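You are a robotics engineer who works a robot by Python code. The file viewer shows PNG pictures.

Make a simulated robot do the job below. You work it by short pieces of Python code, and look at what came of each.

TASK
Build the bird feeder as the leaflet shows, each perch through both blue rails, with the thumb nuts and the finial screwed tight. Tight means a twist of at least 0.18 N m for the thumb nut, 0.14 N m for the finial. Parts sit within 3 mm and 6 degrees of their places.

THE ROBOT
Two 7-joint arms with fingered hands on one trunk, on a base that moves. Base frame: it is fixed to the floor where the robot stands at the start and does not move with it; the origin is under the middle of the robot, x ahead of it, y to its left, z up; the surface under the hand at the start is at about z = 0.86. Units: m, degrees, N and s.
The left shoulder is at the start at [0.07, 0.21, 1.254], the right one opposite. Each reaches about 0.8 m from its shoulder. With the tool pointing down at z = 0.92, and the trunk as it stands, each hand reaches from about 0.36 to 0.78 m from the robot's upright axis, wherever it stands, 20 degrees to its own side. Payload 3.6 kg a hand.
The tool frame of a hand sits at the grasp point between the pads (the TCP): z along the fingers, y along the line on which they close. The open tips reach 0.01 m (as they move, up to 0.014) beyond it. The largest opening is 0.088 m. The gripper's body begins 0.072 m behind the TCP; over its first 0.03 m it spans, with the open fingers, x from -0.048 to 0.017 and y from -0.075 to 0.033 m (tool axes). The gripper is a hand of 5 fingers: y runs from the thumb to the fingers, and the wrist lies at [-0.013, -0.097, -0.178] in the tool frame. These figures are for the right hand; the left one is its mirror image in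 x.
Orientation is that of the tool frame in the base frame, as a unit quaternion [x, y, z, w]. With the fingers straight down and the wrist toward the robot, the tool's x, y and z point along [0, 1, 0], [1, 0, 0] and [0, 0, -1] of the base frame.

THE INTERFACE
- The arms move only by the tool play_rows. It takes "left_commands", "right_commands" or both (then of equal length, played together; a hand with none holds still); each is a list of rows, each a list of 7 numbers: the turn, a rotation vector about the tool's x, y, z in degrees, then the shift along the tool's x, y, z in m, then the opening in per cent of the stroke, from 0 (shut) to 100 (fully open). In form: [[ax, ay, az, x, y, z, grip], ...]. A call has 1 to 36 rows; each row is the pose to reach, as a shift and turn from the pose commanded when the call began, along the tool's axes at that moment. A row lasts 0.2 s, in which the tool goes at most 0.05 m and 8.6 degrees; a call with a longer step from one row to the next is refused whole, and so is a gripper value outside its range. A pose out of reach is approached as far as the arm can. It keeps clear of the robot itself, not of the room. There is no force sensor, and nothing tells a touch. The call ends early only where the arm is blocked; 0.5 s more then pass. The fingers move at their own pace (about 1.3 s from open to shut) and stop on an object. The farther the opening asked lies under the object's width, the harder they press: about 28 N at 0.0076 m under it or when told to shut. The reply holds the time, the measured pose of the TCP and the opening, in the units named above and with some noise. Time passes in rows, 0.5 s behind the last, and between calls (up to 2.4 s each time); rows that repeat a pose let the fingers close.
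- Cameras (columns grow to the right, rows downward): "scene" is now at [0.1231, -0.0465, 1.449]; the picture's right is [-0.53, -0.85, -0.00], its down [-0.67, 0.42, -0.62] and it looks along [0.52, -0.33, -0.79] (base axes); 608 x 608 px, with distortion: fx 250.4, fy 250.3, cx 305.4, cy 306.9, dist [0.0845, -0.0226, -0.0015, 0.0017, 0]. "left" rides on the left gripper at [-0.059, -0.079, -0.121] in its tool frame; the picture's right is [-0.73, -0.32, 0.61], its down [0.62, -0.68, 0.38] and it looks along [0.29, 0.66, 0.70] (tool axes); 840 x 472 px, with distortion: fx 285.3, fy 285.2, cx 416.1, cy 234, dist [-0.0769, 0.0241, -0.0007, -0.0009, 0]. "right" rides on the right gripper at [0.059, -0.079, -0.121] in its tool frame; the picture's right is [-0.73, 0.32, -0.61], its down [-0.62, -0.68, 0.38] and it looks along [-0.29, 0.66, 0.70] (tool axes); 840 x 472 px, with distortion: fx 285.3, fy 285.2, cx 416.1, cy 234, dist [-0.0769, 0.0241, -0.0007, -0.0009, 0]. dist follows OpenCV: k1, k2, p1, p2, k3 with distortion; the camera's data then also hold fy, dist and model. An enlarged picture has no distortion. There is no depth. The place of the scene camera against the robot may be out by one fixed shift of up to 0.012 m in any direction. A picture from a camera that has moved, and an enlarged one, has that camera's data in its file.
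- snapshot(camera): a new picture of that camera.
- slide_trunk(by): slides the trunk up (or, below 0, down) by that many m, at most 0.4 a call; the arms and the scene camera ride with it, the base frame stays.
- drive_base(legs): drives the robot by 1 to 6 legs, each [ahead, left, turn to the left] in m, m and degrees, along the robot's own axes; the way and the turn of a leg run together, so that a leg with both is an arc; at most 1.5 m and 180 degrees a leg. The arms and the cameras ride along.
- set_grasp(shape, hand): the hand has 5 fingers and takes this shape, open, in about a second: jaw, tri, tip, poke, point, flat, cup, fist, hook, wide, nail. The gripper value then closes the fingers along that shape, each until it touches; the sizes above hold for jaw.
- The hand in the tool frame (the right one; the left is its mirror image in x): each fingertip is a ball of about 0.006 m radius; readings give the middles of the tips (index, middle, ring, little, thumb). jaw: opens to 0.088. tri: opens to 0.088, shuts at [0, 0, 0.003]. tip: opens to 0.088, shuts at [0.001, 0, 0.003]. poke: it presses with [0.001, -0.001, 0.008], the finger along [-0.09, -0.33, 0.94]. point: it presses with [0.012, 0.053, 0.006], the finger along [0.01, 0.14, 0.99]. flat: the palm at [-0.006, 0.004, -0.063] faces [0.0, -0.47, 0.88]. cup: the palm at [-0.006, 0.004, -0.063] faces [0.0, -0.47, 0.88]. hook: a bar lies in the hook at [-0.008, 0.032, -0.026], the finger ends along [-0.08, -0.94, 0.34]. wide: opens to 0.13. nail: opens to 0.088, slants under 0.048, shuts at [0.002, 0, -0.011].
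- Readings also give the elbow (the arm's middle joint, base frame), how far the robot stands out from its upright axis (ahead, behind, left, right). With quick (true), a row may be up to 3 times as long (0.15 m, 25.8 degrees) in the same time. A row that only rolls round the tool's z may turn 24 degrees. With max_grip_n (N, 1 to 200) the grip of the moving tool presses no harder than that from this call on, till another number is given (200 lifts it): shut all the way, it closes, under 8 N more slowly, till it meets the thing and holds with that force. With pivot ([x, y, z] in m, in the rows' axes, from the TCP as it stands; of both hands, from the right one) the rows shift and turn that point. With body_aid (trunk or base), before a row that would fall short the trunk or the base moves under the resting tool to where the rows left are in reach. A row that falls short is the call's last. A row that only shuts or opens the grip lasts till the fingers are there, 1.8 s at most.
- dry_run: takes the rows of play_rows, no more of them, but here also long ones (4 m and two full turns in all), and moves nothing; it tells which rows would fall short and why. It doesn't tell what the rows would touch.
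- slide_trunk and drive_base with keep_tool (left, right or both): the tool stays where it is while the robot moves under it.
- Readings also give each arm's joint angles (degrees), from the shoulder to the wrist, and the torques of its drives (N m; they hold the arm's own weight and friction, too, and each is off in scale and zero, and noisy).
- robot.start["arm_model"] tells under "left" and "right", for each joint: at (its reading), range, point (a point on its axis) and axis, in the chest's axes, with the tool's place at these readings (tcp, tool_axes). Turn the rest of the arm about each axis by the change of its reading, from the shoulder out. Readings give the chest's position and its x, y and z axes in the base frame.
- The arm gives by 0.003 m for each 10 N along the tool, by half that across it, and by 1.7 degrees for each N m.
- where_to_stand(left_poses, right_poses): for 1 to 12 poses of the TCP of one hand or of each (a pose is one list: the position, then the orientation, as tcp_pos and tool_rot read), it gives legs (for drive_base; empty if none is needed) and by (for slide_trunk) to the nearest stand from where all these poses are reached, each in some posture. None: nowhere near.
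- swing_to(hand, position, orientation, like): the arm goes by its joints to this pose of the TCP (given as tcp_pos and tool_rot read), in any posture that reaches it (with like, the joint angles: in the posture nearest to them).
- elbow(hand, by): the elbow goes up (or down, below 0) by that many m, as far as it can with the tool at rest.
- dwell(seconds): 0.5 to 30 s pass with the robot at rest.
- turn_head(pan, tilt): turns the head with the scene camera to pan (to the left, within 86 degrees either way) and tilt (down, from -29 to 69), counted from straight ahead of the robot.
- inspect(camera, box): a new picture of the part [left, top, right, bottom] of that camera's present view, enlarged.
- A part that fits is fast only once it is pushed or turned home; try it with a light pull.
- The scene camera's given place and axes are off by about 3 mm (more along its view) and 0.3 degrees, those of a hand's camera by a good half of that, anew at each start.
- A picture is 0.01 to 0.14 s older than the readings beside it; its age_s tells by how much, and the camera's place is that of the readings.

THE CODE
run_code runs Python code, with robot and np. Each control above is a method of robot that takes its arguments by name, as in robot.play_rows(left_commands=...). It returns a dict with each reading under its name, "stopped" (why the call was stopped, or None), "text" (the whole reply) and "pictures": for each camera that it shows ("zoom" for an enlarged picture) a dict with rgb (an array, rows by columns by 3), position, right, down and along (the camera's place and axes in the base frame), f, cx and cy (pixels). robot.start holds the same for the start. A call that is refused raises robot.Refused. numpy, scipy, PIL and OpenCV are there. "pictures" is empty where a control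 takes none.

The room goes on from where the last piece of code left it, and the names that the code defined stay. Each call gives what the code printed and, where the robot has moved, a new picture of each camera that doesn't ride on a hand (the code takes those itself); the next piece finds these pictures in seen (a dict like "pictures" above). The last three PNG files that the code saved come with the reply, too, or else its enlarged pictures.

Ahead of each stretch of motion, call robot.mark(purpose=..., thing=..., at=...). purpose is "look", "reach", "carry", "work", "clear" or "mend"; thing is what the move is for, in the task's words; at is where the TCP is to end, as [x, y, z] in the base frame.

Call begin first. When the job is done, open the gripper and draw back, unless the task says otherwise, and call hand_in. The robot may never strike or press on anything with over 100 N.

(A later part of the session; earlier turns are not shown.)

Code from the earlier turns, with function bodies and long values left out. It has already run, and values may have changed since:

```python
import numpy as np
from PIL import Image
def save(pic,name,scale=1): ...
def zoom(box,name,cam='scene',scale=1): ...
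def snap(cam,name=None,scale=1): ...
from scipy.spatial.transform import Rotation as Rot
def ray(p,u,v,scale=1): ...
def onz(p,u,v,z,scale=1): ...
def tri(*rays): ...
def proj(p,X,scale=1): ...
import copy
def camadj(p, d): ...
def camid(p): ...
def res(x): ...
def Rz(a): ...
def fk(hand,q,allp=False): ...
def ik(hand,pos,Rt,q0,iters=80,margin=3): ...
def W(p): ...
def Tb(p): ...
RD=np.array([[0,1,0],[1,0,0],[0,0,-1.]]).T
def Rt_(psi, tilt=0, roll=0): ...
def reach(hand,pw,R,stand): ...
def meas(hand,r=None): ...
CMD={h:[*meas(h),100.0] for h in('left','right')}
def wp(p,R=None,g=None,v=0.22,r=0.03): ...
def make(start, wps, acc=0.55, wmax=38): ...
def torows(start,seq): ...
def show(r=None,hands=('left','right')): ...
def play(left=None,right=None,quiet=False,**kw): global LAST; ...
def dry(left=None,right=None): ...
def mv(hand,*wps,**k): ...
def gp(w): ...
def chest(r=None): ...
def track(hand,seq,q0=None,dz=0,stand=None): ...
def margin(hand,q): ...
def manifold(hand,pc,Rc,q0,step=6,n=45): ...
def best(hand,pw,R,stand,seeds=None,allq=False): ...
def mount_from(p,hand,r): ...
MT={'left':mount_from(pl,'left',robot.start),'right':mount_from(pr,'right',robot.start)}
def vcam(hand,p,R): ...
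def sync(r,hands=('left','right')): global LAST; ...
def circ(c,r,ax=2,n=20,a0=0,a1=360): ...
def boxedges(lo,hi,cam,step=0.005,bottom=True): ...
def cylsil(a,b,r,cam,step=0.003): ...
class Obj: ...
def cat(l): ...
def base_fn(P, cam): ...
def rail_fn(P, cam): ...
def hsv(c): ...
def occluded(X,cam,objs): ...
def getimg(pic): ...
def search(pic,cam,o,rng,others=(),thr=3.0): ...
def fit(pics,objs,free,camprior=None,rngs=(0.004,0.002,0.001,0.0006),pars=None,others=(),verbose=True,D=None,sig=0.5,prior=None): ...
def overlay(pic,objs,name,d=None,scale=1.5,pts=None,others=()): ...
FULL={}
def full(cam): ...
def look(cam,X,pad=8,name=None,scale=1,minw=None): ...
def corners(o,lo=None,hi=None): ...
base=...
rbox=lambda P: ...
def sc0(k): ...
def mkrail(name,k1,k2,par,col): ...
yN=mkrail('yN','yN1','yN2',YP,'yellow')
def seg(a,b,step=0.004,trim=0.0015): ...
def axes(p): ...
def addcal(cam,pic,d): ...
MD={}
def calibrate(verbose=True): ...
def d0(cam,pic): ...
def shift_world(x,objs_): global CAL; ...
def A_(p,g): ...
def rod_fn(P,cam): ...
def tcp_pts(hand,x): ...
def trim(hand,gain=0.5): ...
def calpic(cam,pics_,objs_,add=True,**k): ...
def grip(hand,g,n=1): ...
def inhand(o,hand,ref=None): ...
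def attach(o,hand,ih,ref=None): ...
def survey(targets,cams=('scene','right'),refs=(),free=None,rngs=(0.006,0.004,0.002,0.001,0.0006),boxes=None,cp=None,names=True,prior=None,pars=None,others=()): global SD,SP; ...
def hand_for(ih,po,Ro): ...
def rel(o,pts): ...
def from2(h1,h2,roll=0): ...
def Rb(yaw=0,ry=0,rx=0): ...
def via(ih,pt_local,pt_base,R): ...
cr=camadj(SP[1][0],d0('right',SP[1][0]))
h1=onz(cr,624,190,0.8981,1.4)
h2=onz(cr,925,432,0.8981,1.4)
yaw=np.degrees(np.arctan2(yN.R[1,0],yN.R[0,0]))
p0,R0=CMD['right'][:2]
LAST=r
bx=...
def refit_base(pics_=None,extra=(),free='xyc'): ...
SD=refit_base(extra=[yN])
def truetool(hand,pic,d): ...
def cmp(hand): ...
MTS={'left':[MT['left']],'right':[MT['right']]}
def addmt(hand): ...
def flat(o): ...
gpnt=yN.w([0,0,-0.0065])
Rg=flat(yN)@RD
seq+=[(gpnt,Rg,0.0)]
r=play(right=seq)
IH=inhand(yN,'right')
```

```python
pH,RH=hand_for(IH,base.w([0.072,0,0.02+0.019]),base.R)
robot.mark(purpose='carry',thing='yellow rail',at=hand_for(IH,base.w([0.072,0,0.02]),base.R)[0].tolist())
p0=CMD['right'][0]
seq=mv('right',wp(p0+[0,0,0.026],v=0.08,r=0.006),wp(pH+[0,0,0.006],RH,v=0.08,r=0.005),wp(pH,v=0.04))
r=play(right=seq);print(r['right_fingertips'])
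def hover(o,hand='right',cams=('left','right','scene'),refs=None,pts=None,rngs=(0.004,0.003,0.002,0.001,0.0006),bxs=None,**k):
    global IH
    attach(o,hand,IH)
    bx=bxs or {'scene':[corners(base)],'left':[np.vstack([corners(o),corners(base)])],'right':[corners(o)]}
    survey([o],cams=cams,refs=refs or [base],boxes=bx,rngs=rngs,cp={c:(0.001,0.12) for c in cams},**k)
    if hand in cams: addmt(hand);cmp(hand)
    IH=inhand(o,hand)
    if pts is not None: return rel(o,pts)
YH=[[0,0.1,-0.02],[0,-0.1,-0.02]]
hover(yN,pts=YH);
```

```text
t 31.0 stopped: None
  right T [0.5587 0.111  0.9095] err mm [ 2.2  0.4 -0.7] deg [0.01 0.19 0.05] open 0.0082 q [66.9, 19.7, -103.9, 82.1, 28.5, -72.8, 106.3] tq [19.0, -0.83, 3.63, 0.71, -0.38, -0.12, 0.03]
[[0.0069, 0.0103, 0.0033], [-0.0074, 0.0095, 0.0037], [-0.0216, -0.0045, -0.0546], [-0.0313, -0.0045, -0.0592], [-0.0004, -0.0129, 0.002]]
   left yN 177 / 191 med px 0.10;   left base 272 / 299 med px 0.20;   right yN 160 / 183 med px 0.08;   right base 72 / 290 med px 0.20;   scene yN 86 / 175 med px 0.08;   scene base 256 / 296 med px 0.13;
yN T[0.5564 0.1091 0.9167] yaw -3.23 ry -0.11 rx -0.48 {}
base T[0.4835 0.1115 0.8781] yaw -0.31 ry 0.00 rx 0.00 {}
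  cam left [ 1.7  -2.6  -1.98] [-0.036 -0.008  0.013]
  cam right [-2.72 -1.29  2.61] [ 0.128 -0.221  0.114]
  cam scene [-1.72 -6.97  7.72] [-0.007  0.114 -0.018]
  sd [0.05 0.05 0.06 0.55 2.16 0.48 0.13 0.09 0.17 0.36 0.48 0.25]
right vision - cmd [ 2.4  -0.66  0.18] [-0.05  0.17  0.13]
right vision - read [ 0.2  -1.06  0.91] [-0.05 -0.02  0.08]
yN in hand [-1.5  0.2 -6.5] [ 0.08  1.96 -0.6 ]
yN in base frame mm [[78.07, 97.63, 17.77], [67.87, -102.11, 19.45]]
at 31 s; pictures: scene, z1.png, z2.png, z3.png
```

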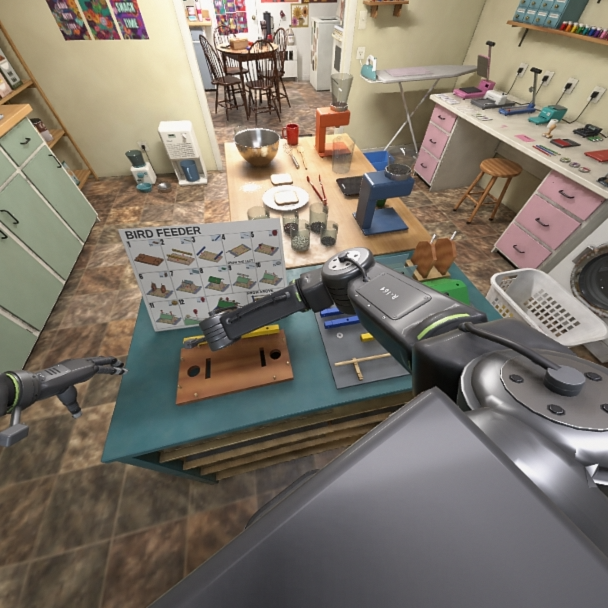

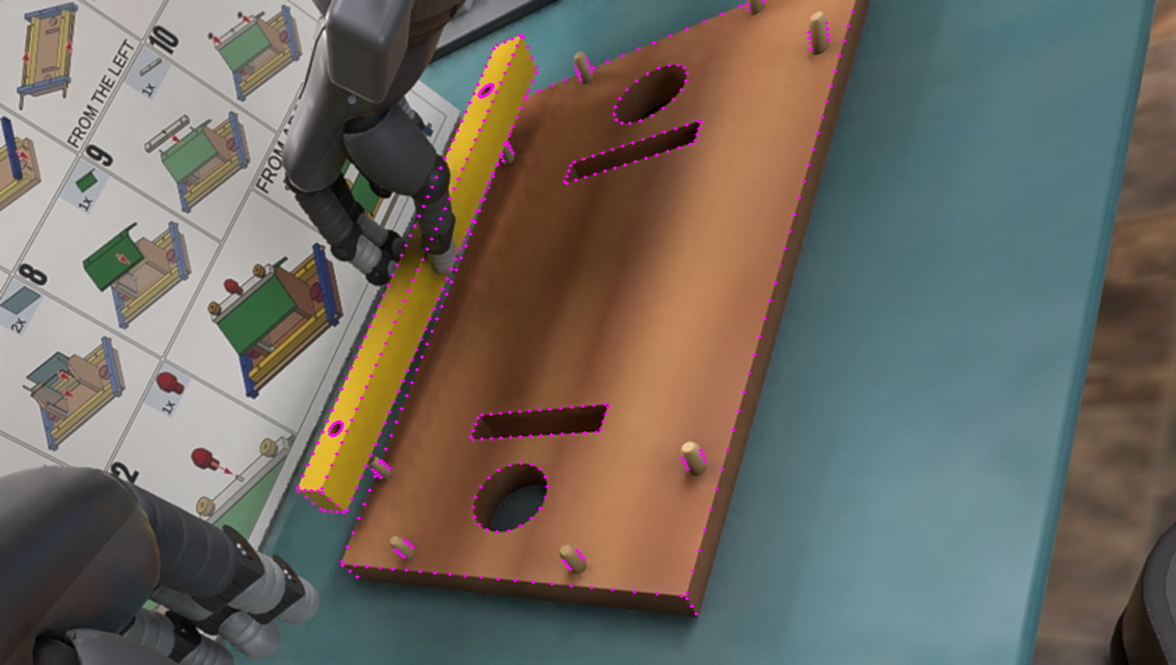

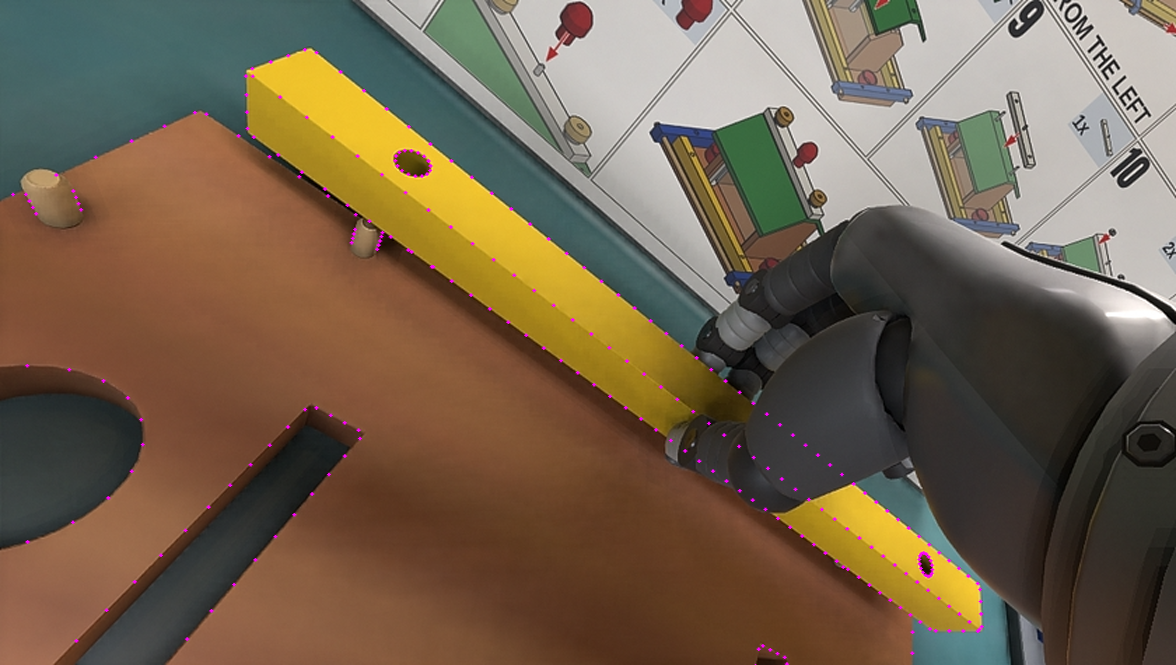

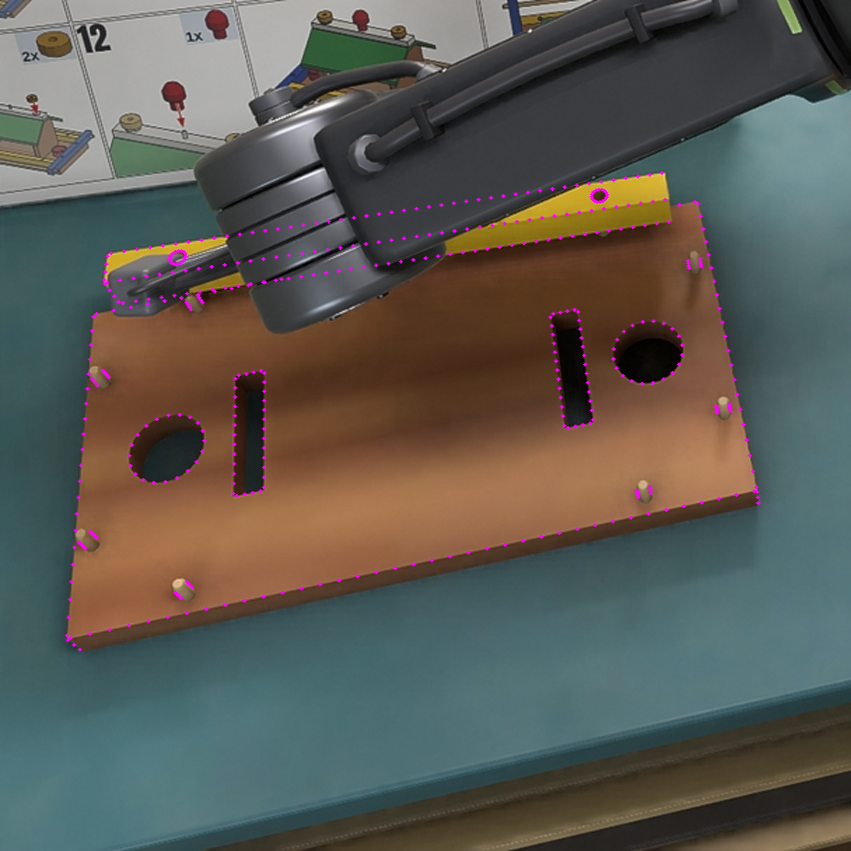

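```python
pH,RH=hand_for(IH,base.w([0.072,0,0.02+0.0158]),base.R)
r=play(right=mv('right',wp(pH,RH,v=0.02),wmax=8))
hover(yN,pts=YH,names=False);
```

```text
t 32.1 stopped: None
  right T [0.5564 0.1122 0.9064] err mm [ 0.9 -0.5 -1. ] deg [-0.37  0.11 -0.07] open 0.0082 q [66.7, 20.2, -104.3, 82.5, 27.5, -70.7, 105.1] tq [19.86, 0.16, 3.55, 1.24, -0.39, -0.09, -0.01]
   left yN 173 / 191 med px 0.10;   left base 244 / 299 med px 0.16;   right yN 160 / 183 med px 0.09;   right base 65 / 290 med px 0.19;   scene yN 90 / 183 med px 0.06;   scene base 244 / 296 med px 0.12;
yN T[0.5549 0.1111 0.9136] yaw -0.04 ry -0.15 rx -0.15 {}
base T[0.4835 0.1115 0.8781] yaw -0.31 ry 0.00 rx 0.00 {}
  cam left [ 1.66 -2.6  -2.06] [-0.042 -0.032  0.013]
  cam right [-1.85 -1.36  2.2 ] [ 0.092 -0.215  0.044]
  cam scene [-1.75 -6.93  7.8 ] [-0.007  0.117 -0.019]
  sd [0.05 0.05 0.06 0.54 2.19 0.47 0.14 0.09 0.17 0.36 0.5  0.25]
right vision - cmd [ 2.13 -0.37 -0.2 ] [-0.24 -0.01 -0.14]
right vision - read [1.23 0.16 0.83] [ 0.13 -0.12 -0.07]
yN in hand [-1.5 -0.3 -6.2] [ 0.34  1.82 -0.74]
yN in base frame mm [[71.08, 99.88, 15.22], [72.01, -100.11, 15.74]]
at 32 s; pictures: scene, 125_zoom.png, 127_zoom.png, 129_zoom.png
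```

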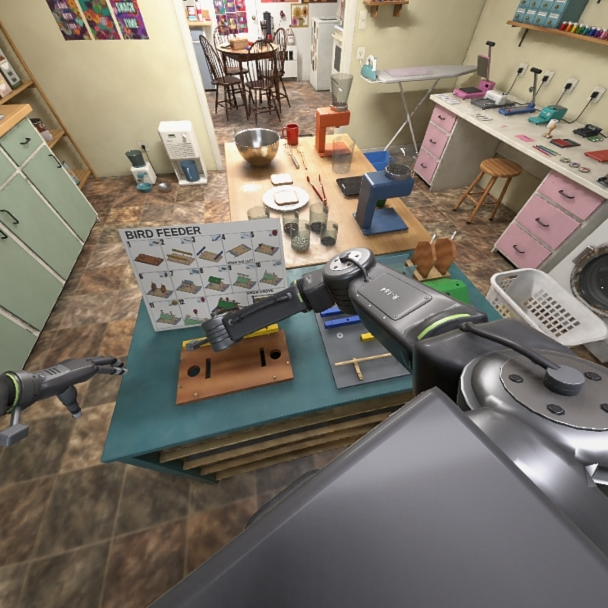

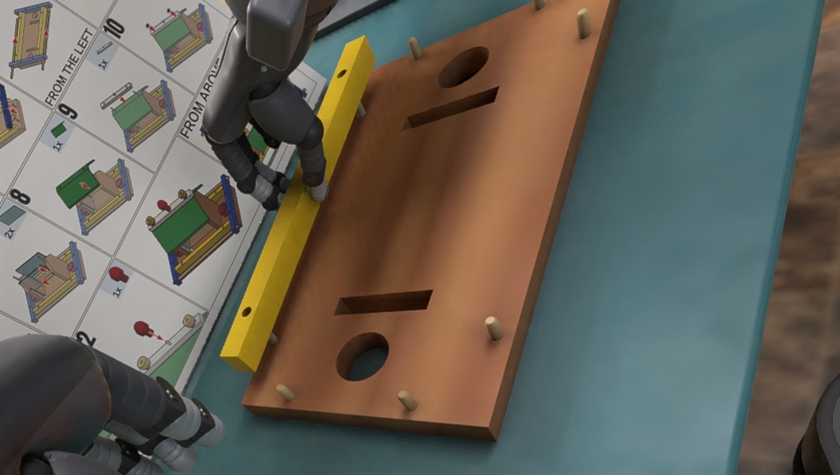

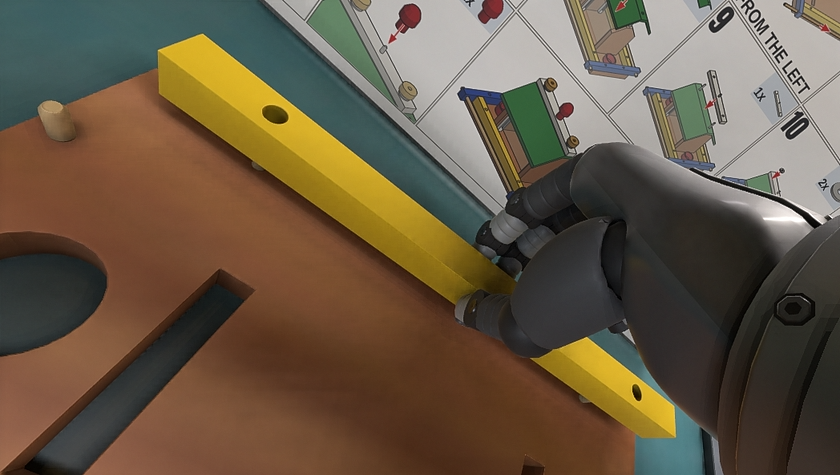

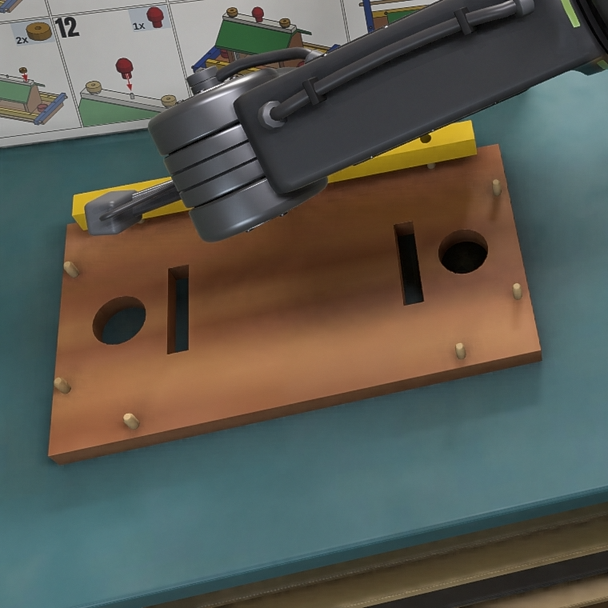

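```python
a=hand_for(IH,base.w([0.072,0,0.02+0.0145]),base.R);b=hand_for(IH,base.w([0.072,0,0.02+0.002]),base.R)
r=play(right=mv('right',wp(*a,v=0.01,r=0),wp(*b,v=0.015)));print(r['right_fingertips'])
hover(yN,pts=YH,rngs=(0.008,0.005,0.003,0.002,0.001,0.0006));
```

```text
t 33.7 stopped: None
  right T [0.5564 0.113  0.8926] err mm [ 0.4  0.3 -1.4] deg [ 0.01 -0.28  0.36] open 0.0082 q [65.1, 19.4, -104.4, 80.2, 26.2, -68.9, 105.5] tq [18.9, -1.51, 3.68, 1.07, -0.36, 0.12, 0.07]
[[0.0069, 0.0103, 0.0033], [-0.0074, 0.0095, 0.0037], [-0.021, -0.0036, -0.0556], [-0.0305, -0.0036, -0.0599], [-0.0004, -0.0129, 0.002]]
   left yN 175 / 191 med px 0.06;   left base 225 / 299 med px 0.17;   right yN 160 / 183 med px 0.13;   right base 61 / 290 med px 0.23;   scene yN 77 / 183 med px 0.09;   scene base 239 / 296 med px 0.13;
yN T[0.5552 0.1118 0.9006] yaw -0.24 ry -0.31 rx 0.10 {}
base T[0.4835 0.1115 0.8781] yaw -0.31 ry 0.00 rx 0.00 {}
  cam left [ 1.83 -2.6  -2.  ] [-0.049  0.022  0.001]
  cam right [-2.44 -2.22  3.08] [ 0.072 -0.211  0.036]
  cam scene [-1.67 -7.11  7.72] [ 0.009  0.121 -0.017]
  sd [0.05 0.05 0.07 0.56 2.2  0.49 0.14 0.09 0.17 0.36 0.5  0.26]
right vision - cmd [1.8  0.27 0.23] [ 0.08 -0.24  0.25]
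right vision - read [1.39 0.01 1.59] [ 0.07  0.04 -0.11]
yN in hand [-0.9 -0.5 -6.7] [ 0.41  1.5  -0.64]
yN in base frame mm [[71.78, 100.7, 2.66], [72.01, -99.3, 2.3]]
at 34 s; pictures: scene, z1.png, z2.png, z3.png
```

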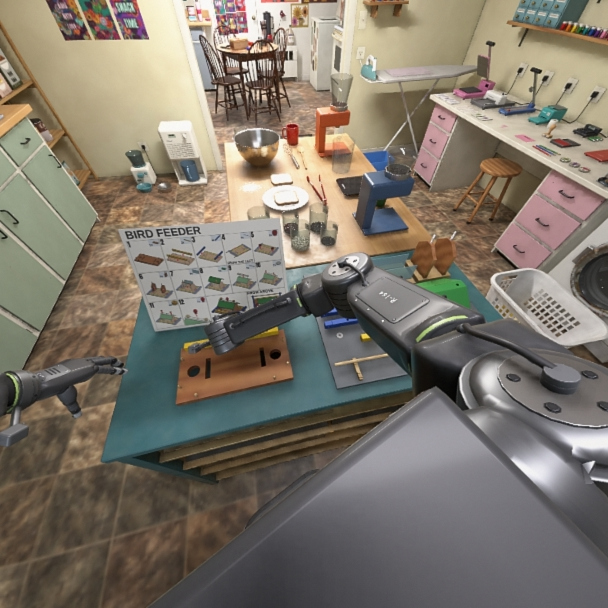

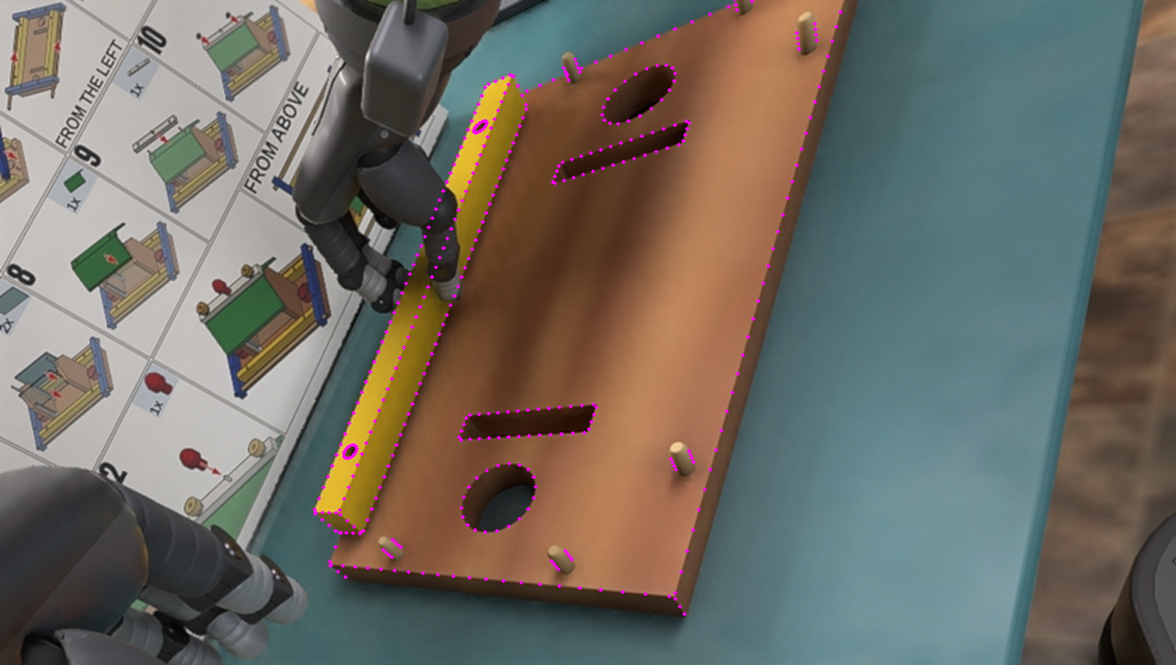

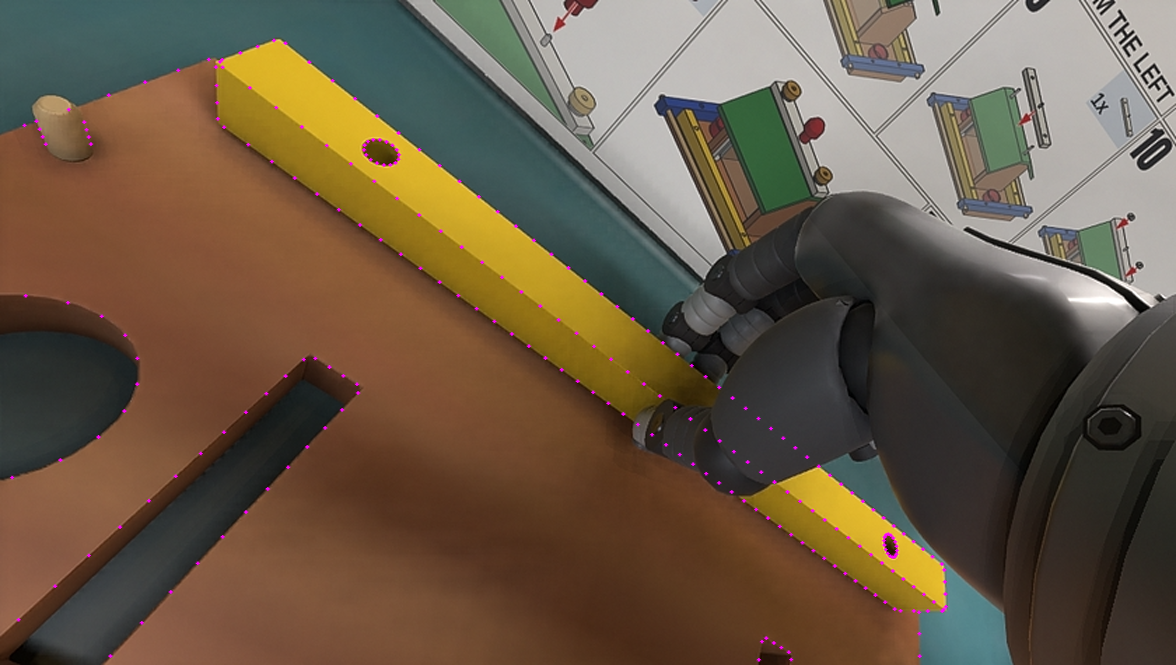

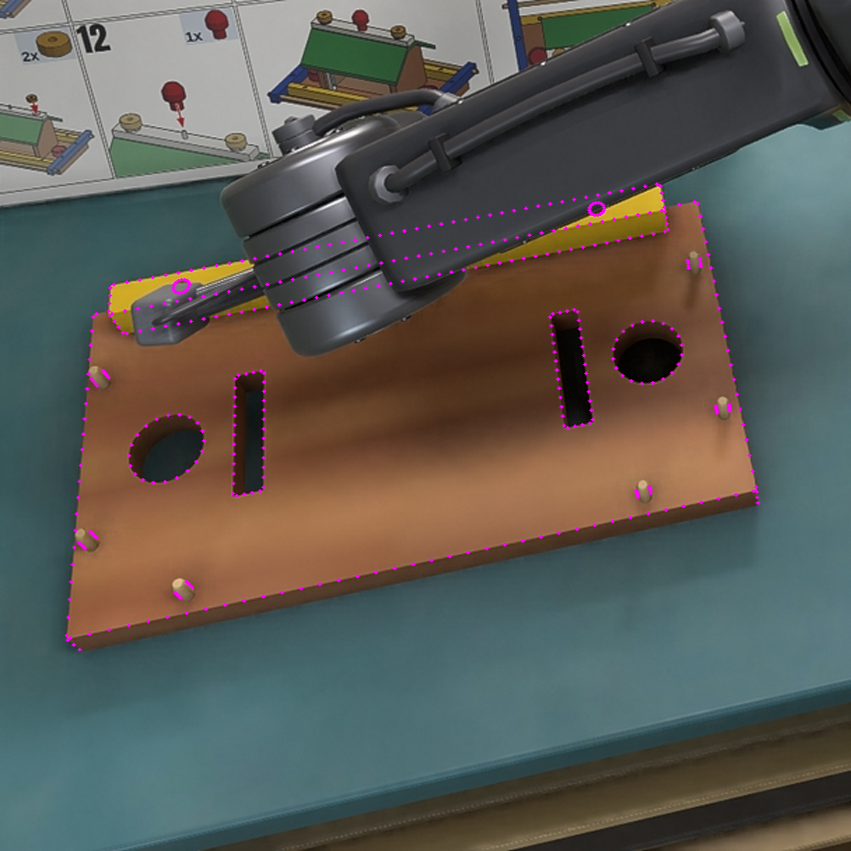

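```python
seat=hand_for(IH,base.w([0.072,0.0003,0.02]),yN.R);seat=(seat[0],CMD['right'][1])
robot.mark(purpose='work',thing='yellow rail',at=(seat[0]-[0,0,0.006]).tolist())
seq=mv('right',wp(seat[0]-[0,0,0.006],v=0.015));seq+=seq[-1:]
r=play(right=seq);print(r['right_fingertips'])
yN.p=base.w([0.072,0,0.0205])
bxB={'scene':[corners(base)],'left':[np.vstack([corners(yN),corners(base)])],'right':[corners(yN)]}
def noimg(): Image.new('RGB',(8,8)).save('z1.png')
survey([yN],cams=('left','right','scene'),refs=[base],boxes=bxB,cp={c:(0.001,0.12) for c in bxB},names=False,rngs=(0.003,0.002,0.001,0.0006));cmp('right');rel(yN,YH);noimg()
```

```text
t 34.9 stopped: None
  right T [0.557  0.1126 0.8896] err mm [0.8 0.2 4.1] deg [ 0.2  -0.41  0.21] open 0.0085 q [64.6, 19.1, -104.3, 78.9, 25.8, -68.0, 105.3] tq [12.26, 0.86, 1.24, 0.58, 0.26, 0.15, -0.12]
[[0.0069, 0.0103, 0.0033], [-0.0074, 0.0095, 0.0037], [-0.021, -0.0036, -0.0556], [-0.0305, -0.0036, -0.0599], [-0.0009, -0.0126, 0.0022]]
   left yN 175 / 191 med px 0.09;   left base 225 / 299 med px 0.19;   right yN 160 / 183 med px 0.15;   right base 59 / 290 med px 0.25;   scene yN 68 / 183 med px 0.09;   scene base 243 / 296 med px 0.13;
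yN T[0.5557 0.1111 0.8981] yaw 0.02 ry -0.49 rx -0.02 {}
base T[0.4835 0.1115 0.8781] yaw -0.31 ry 0.00 rx 0.00 {}
  cam scene [-1.68 -7.06  7.78] [ 0.012  0.119 -0.023]
  cam left [ 2.52 -2.86 -3.11] [-0.065  0.064 -0.131]
  cam right [-2.63 -1.4   2.6 ] [ 0.099 -0.206  0.05 ]
  sd [0.05 0.05 0.07 0.58 2.26 0.49 0.23 0.27 0.2  0.35 0.36 0.27]
right vision - cmd [2.32 0.23 5.21] [ 0.23 -0.32  0.26]
right vision - read [1.54 0.04 1.08] [0.03 0.09 0.05]
yN in base frame mm [[71.85, 99.97, -0.08], [73.01, -100.03, 0.0]]
at 35 s; pictures: scene, z1.png
```

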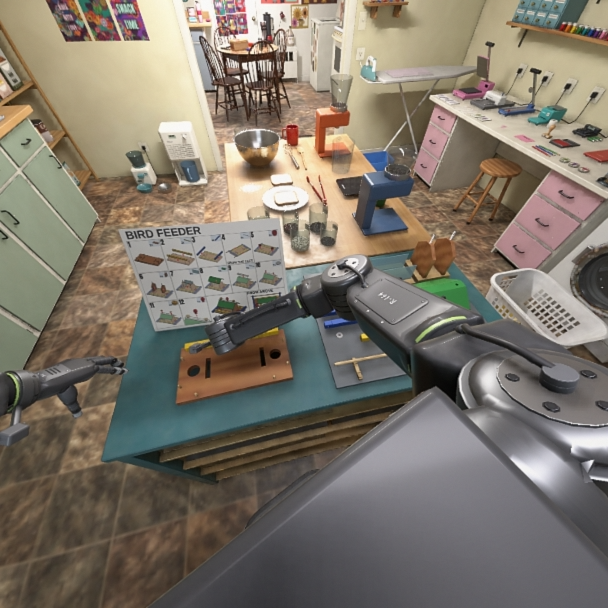

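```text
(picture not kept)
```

```python
robot.mark(purpose='work',thing='yellow rail',at=(seat[0]+[0,0,0.0025]).tolist())
r=play(right=mv('right',wp(seat[0]+[0,0,0.0025],v=0.015)))
b1=copy.copy(base)
survey([yN,b1],cams=('left','right','scene'),boxes=bxB,cp={'scene':(0.0003,0.03),'left':(0.001,0.12),'right':(0.001,0.12)},names=False,rngs=(0.003,0.002,0.001,0.0006))
print(b1.loc(yN.w(YH))*1000);noimg()
```

```text
t 36.1 stopped: None
  right T [0.5567 0.1125 0.8925] err mm [ 0.5  0.1 -1.5] deg [ 0.08 -0.18  0.21] open 0.0084 q [64.9, 19.6, -104.0, 80.3, 25.9, -69.0, 105.3] tq [20.23, -0.4, 3.91, 1.18, -0.25, 0.01, -0.1]
   left yN 174 / 191 med px 0.09;   left base 227 / 299 med px 0.18;   right yN 160 / 183 med px 0.13;   right base 61 / 290 med px 0.18;   scene yN 69 / 183 med px 0.07;   scene base 240 / 296 med px 0.14;
yN T[0.5549 0.1112 0.9003] yaw -0.26 ry -0.64 rx -1.00 {}
base T[0.4832 0.1116 0.8781] yaw -0.30 ry 0.13 rx -0.00 {}
  cam scene [-1.75 -7.04  7.65] [ 0.002  0.13  -0.011]
  cam left [ 2.79 -2.33 -2.33] [-0.065  0.081 -0.034]
  cam right [-2.99 -2.08  1.79] [ 0.037 -0.168  0.038]
  sd [0.15 0.15 0.16 0.68 2.19 0.55 0.15 0.14 0.16 0.51 0.95 0.33]
[[  71.8325   99.563     0.6884]
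 [  71.9158 -100.4068    4.1622]]
at 36 s; pictures: scene, z1.png
```

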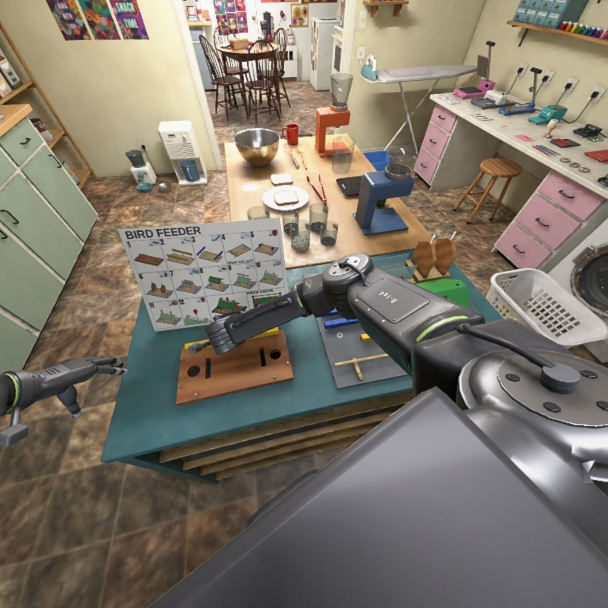

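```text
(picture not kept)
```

```python
r=play(right=mv('right',wp(seat[0]+[0,0,0.006],v=0.012)))
b1=copy.copy(base);yN.p=yN.p+[0,0,0.003]
survey([yN,b1],cams=('left','right','scene'),boxes=bxB,cp={'scene':(0.0003,0.03),'left':(0.001,0.12),'right':(0.001,0.12)},names=False,rngs=(0.005,0.003,0.002,0.001,0.0006))
print(b1.loc(yN.w(YH))*1000);overlay(SP[0][0],[yN,b1],'z1.png',SD['left'],scale=1.3);
```

```text
t 36.9 stopped: None
  right T [0.5573 0.113  0.8976] err mm [1.1 0.6 0.1] deg [ 0.08 -0.18  0.21] open 0.0084 q [65.2, 19.8, -103.8, 80.8, 26.2, -69.4, 105.1] tq [20.0, 0.26, 3.87, 1.52, -0.31, -0.08, -0.04]
   left yN 173 / 191 med px 0.11;   left base 226 / 299 med px 0.17;   right yN 160 / 183 med px 0.10;   right base 59 / 290 med px 0.16;   scene yN 73 / 183 med px 0.08;   scene base 239 / 296 med px 0.14;
yN T[0.5553 0.1112 0.904 ] yaw 0.04 ry -0.55 rx -0.38 {}
base T[0.4832 0.1116 0.878 ] yaw -0.32 ry 0.13 rx -0.04 {}
  cam scene [-1.78 -7.06  7.62] [-0.003  0.136 -0.012]
  cam left [ 2.78 -2.21 -2.49] [-0.08   0.101 -0.038]
  cam right [-2.62 -1.97  2.34] [ 0.084 -0.196  0.056]
  sd [0.15 0.15 0.16 0.66 2.15 0.54 0.15 0.14 0.16 0.52 0.96 0.33]
[[  71.7442   99.8715    5.5968]
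 [  72.9709 -100.1211    6.7969]]
at 37 s; pictures: scene, z1.png
```

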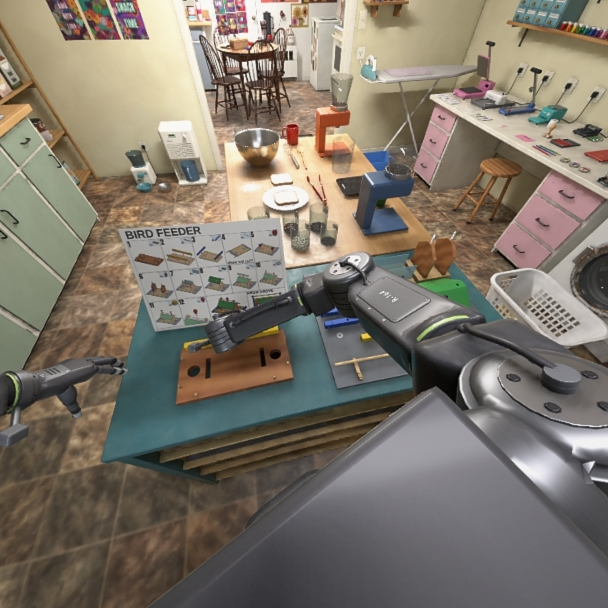

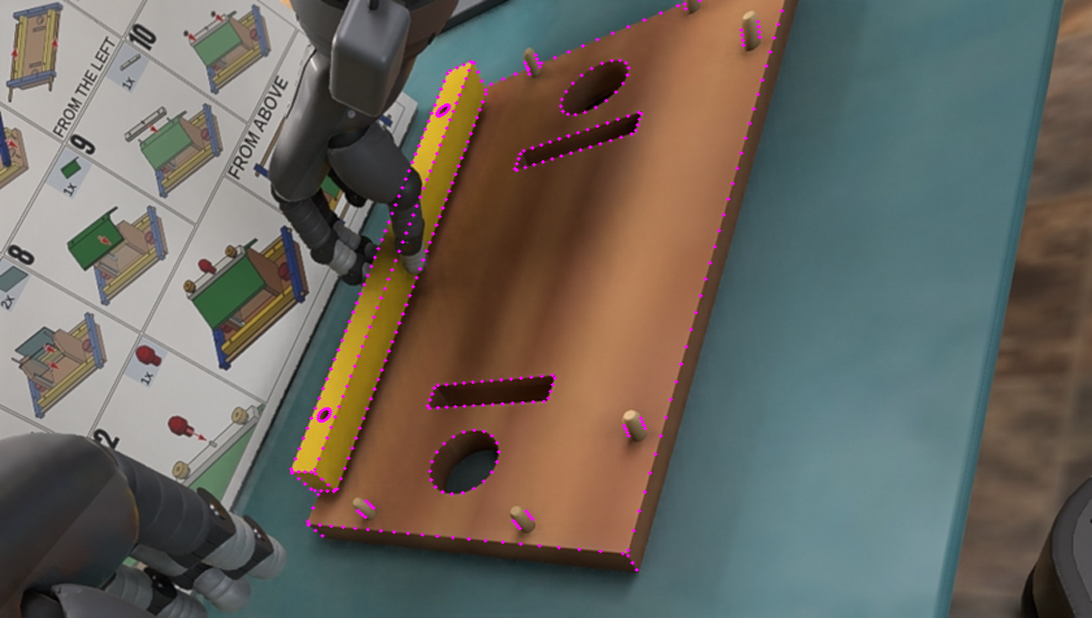

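```python
base.p[:2]=b1.p[:2]
IH=inhand(yN,'right')
a=hand_for(IH,base.w([0.072,0,0.02+0.016]),base.R);b=hand_for(IH,base.w([0.072,0,0.02]),base.R)
robot.mark(purpose='work',thing='yellow rail',at=(b[0]-[0,0,0.011]).tolist())
seq=mv('right',wp(*a,v=0.03));seq+=make(seq[-1],[wp(*b,v=0.025,r=0),wp(b[0]-[0,0,0.011],v=0.02)]);seq+=seq[-1:]*2
r=play(right=seq);print(r['right_fingertips'])
yN.p=base.w([0.072,0,0.02])
survey([yN],cams=('left','right','scene'),refs=[base],boxes=bxB,cp={c:(0.001,0.12) for c in bxB},names=False,rngs=(0.003,0.002,0.001,0.0006));cmp('right');rel(yN,YH)
pz=cmp('right')[0][2]-0.0007
r=play(right=mv('right',wp([*b[0][:2],pz+0.003],v=0.02)))
b1=copy.copy(base);yN.p=yN.p+[0,0,0.001]
survey([yN,b1],cams=('left','right','scene'),boxes=bxB,cp={'scene':(0.0003,0.03),'left':(0.001,0.12),'right':(0.001,0.12)},names=False,rngs=(0.004,0.003,0.002,0.001,0.0006))
print(b1.loc(yN.w(YH))*1000);noimg()
```

```text
yN in hand [-1.1 -0.6 -6.5] [ 0.7   1.27 -1.12]
t 39.5 stopped: None
  right T [0.5574 0.1128 0.8848] err mm [1.4 0.4 4.2] deg [-0.95 -0.25  0.04] open 0.006 q [64.2, 18.1, -104.3, 77.0, 26.6, -68.0, 104.8] tq [10.24, -1.16, 1.29, 1.22, 0.65, 0.66, 0.31]
[[0.0059, 0.0017, 0.0006], [-0.0083, 0.0003, 0.0004], [-0.0203, -0.0024, -0.0557], [-0.0305, -0.0036, -0.0599], [0.0011, -0.0035, -0.0008]]
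   left yN 16 / 191 med px 0.57;   left base 226 / 299 med px 0.17;   right yN 12 / 183 med px 0.38;   right base 58 / 290 med px 0.19;   scene yN 21 / 183 med px 0.58;   scene base 244 / 296 med px 0.11;
yN T[0.5538 0.1112 0.8979] yaw 0.27 ry -10.56 rx -0.81 {}
base T[0.4832 0.1116 0.8781] yaw -0.31 ry 0.00 rx 0.00 {}
  cam scene [-1.72 -7.15  7.78] [ 0.011  0.134 -0.   ]
  cam left [ 2.45 -3.08 -3.05] [ 0.006  0.115 -0.006]
  cam right [-3.97 -1.84  1.4 ] [ 0.038 -0.138  0.078]
  sd [ 0.27  0.18  0.34  2.96 13.68  2.44  0.24  0.27  0.2   0.36  0.36  0.29]
right vision - cmd [3.25 0.24 5.49] [-0.88 -0.32  0.02]
right vision - read [ 1.8  -0.17  1.29] [ 0.07 -0.06 -0.02]
yN in base frame mm [[73.59, 99.72, -1.24], [75.09, -100.25, 1.55]]
right vision - cmd [3.25 0.24 5.49] [-0.88 -0.32  0.02]
right vision - read [ 1.8  -0.17  1.29] [ 0.07 -0.06 -0.02]
t 40.7 stopped: None
  right T [0.5571 0.1124 0.8882] err mm [ 1.2 -0.  -0.2] deg [-0.75  0.03 -0.02] open 0.0058 q [64.5, 18.8, -104.0, 78.6, 26.8, -68.6, 104.9] tq [19.07, -1.25, 3.86, 1.6, -0.16, 0.38, 0.26]
   left yN 17 / 191 med px 0.80;   left base 233 / 299 med px 0.17;   right yN 16 / 179 med px 0.65;   right base 70 / 290 med px 0.20;   scene yN 20 / 175 med px 0.75;   scene base 244 / 296 med px 0.14;
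yN T[0.5589 0.1135 0.8928] yaw -0.71 ry -24.90 rx -4.09 {}
base T[0.4834 0.1115 0.8782] yaw -0.37 ry -0.04 rx -0.05 {}
  cam scene [-1.72 -7.12  7.71] [-0.003  0.121 -0.02 ]
  cam left [ 2.83 -3.04 -2.44] [-0.107  0.104 -0.034]
  cam right [-3.42 -0.45  1.34] [ 0.057 -0.151  0.065]
  sd [0.28 0.27 0.36 3.32 9.24 2.46 0.15 0.14 0.17 0.54 1.02 0.35]
[[ 87.5165 100.7447  -9.9319]
 [ 80.316  -98.7171   2.8406]]
at 41 s; pictures: scene, z1.png
```

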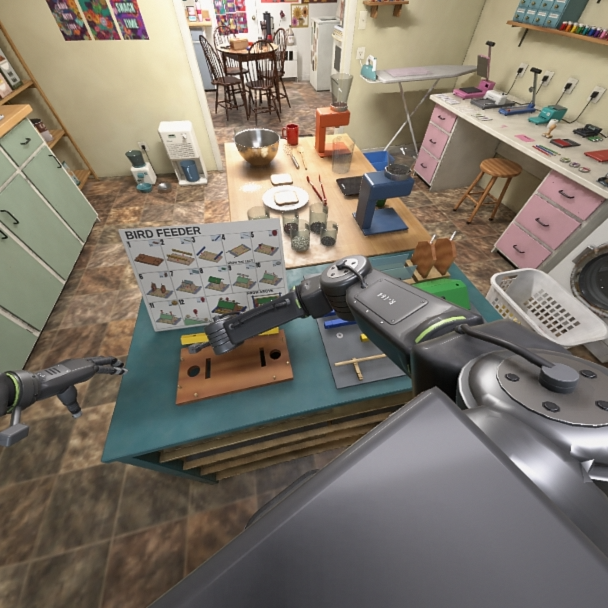

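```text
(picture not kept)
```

```python
save(SP[0][0],'z1.png',1.5);save(SP[1][0],'z2.png',1.5);save(SP[2][0],'z3.png',1.5);print(LAST['right_fingertips'])
```

```text
[[0.0069, 0.0016, 0.0012], [-0.0085, 0.0009, 0.0009], [-0.0203, -0.0024, -0.0557], [-0.0305, -0.0036, -0.0599], [0.0, -0.0028, -0.0007]]
at 41 s; pictures: z1.png, z2.png, z3.png
```

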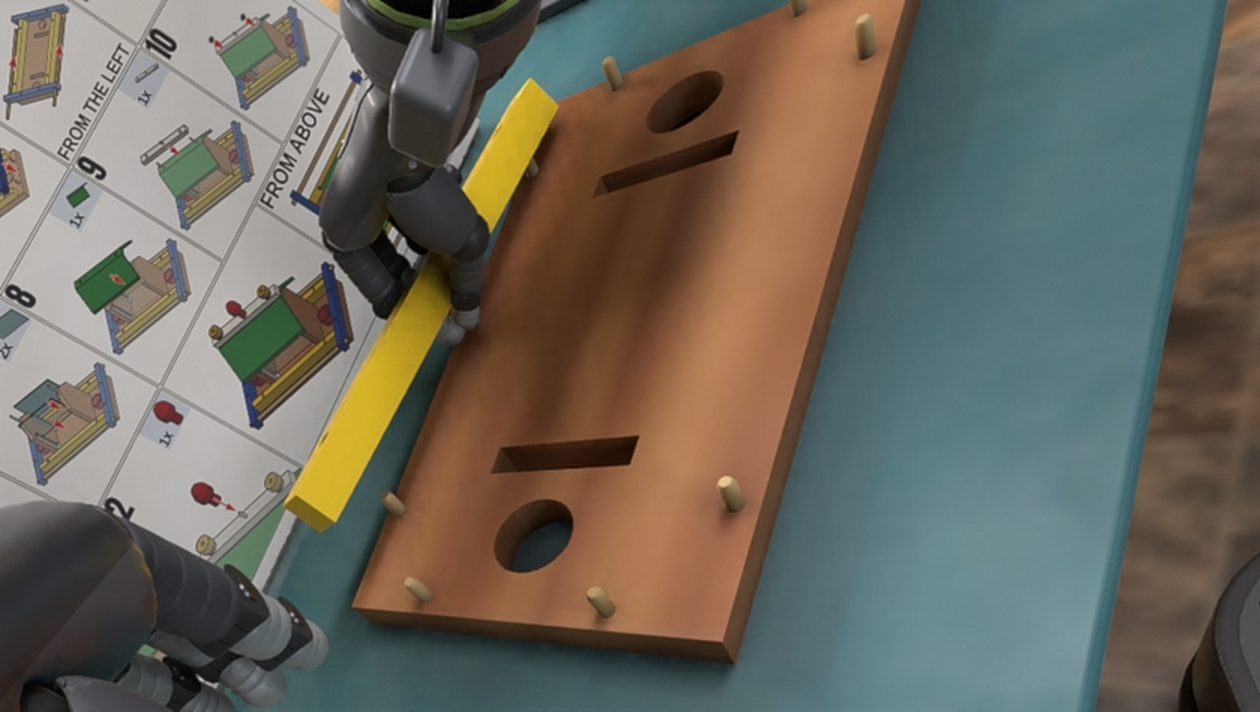

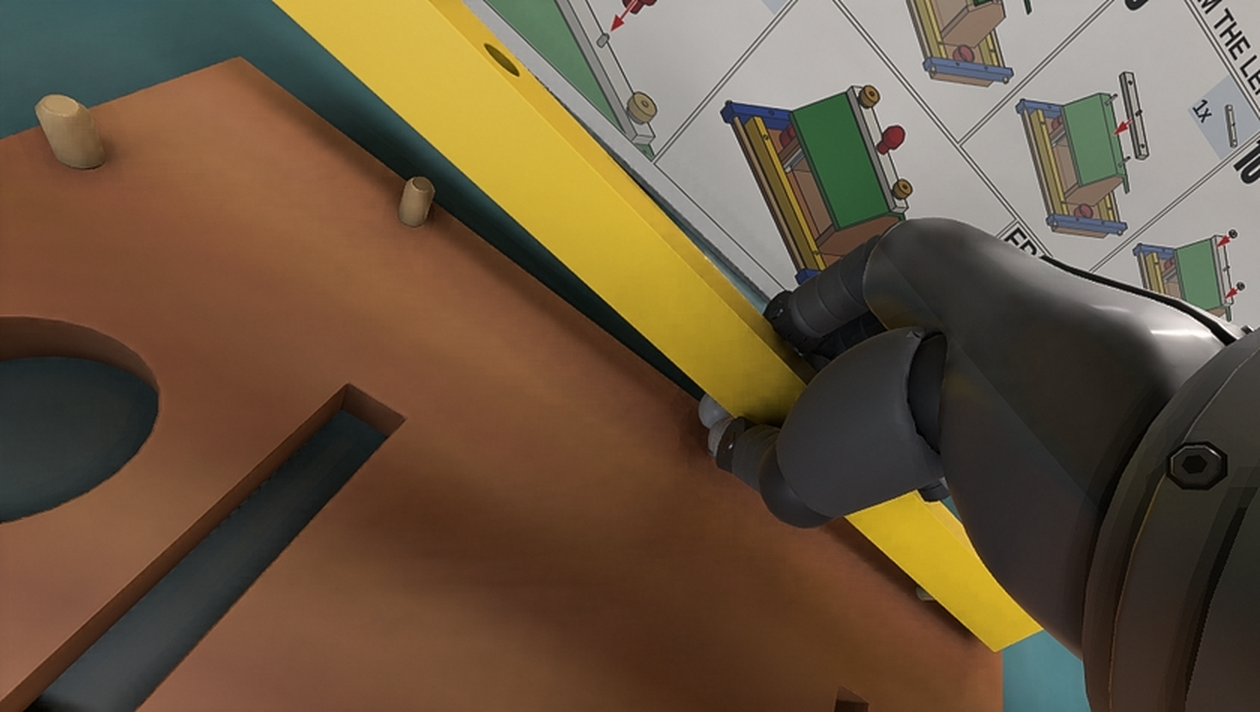

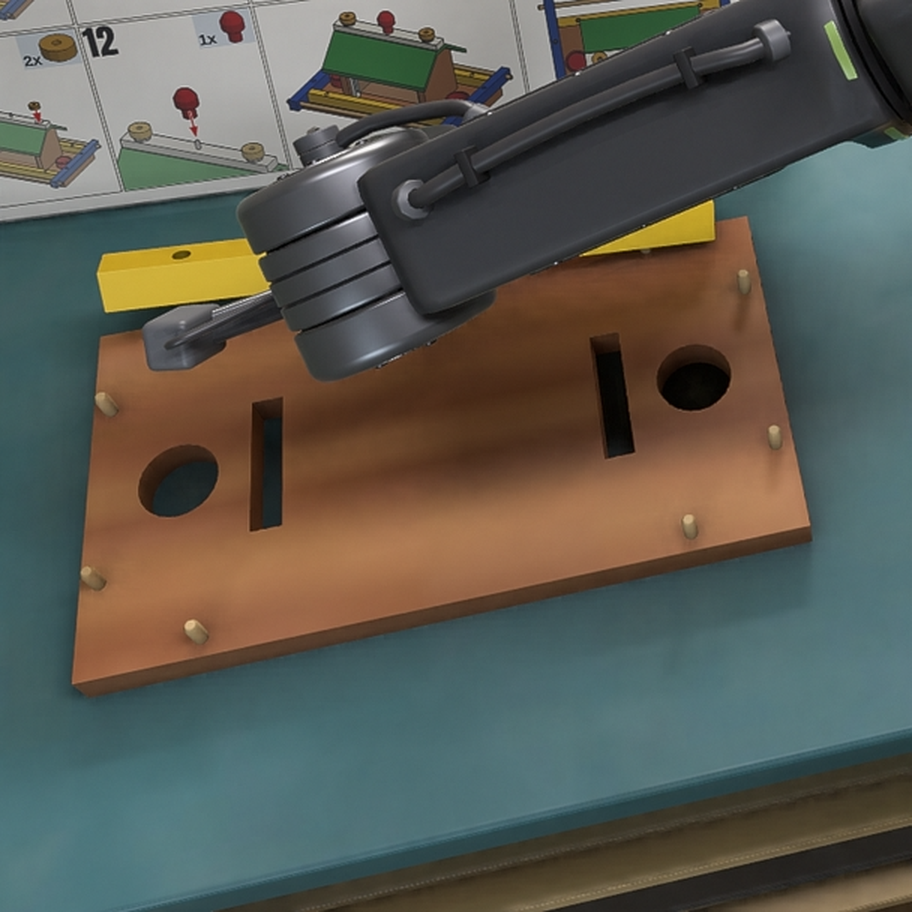

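```python
cl=camadj(SP[0][0],SD['left']);cr=camadj(SP[1][0],SD['right']);cs=camadj(SP[2][0],SD['scene'])
h1,e=tri(ray(cr,502,59,1.5),ray(cs,181,255,1.5));print(base.loc(h1),e)
c2,e=tri(ray(cr,994,651,1.5),ray(cs,714,241,1.5),ray(cl,558,104,1.5));print(base.loc(c2),e)
c1,e=tri(ray(cs,104,311,1.5),ray(cl,337,521,1.5));print(base.loc(c1),e,np.linalg.norm(c1-c2))
R_=from2(c1,c2);v=R_.T@(h1-c1);roll=np.degrees(np.arctan2(v[0],v[2])-np.arctan2(0.008,0.02));print(v,roll)
yN.R=R_@Rot.from_euler('y',roll,degrees=True).as_matrix();yN.p=(c1+c2)/2-yN.R@np.array([-0.008,0,-0.02])
D=fit(SP,[yN,base],{yN:'xyzabc'},{c:(0.001,0.12) for c in SD},D=SD,rngs=(0.003,0.002,0.001,0.0006))
rel(yN,YH);IH=inhand(yN,'right');overlay(SP[0][0],[yN,base],'z1.png',D['left'],scale=1.3);
```

```text
[0.0784 0.0959 0.0543] [0.0001 0.0001]
[ 0.0646 -0.1324  0.0088] [0.0006 0.0008 0.0005]
[0.0636 0.1307 0.0434] [0.0006 0.0006] 0.265370127840775
[ 0.0147 -0.0331  0.0153] 21.905618115591775
   left yN 100 / 142 med px 0.24;   left base 260 / 299 med px 0.16;   right yN 111 / 183 med px 0.17;   right base 87 / 290 med px 0.13;   scene yN 74 / 183 med px 0.13;   scene base 244 / 296 med px 0.13;
yN T[0.5634 0.1087 0.9177] yaw 3.58 ry 26.08 rx 8.32 {}
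base T[0.4832 0.1116 0.8781] yaw -0.31 ry 0.00 rx 0.00 {}
  cam left [ 2.59 -3.19 -2.72] [-0.111  0.115  0.008]
  cam right [-3.68 -0.41  1.11] [ 0.102 -0.138  0.087]
  cam scene [-1.86 -7.19  7.89] [-0.001  0.132  0.001]
  sd [0.07 0.06 0.08 0.63 3.09 0.73 0.14 0.09 0.17 0.36 0.48 0.26]
yN in base frame mm [[70.98, 98.93, 34.87], [71.71, -99.37, 8.86]]
yN in hand [ -3.1   8.1 -29.3] [ 4.08 27.43  7.17]
at 41 s; pictures: z1.png
```

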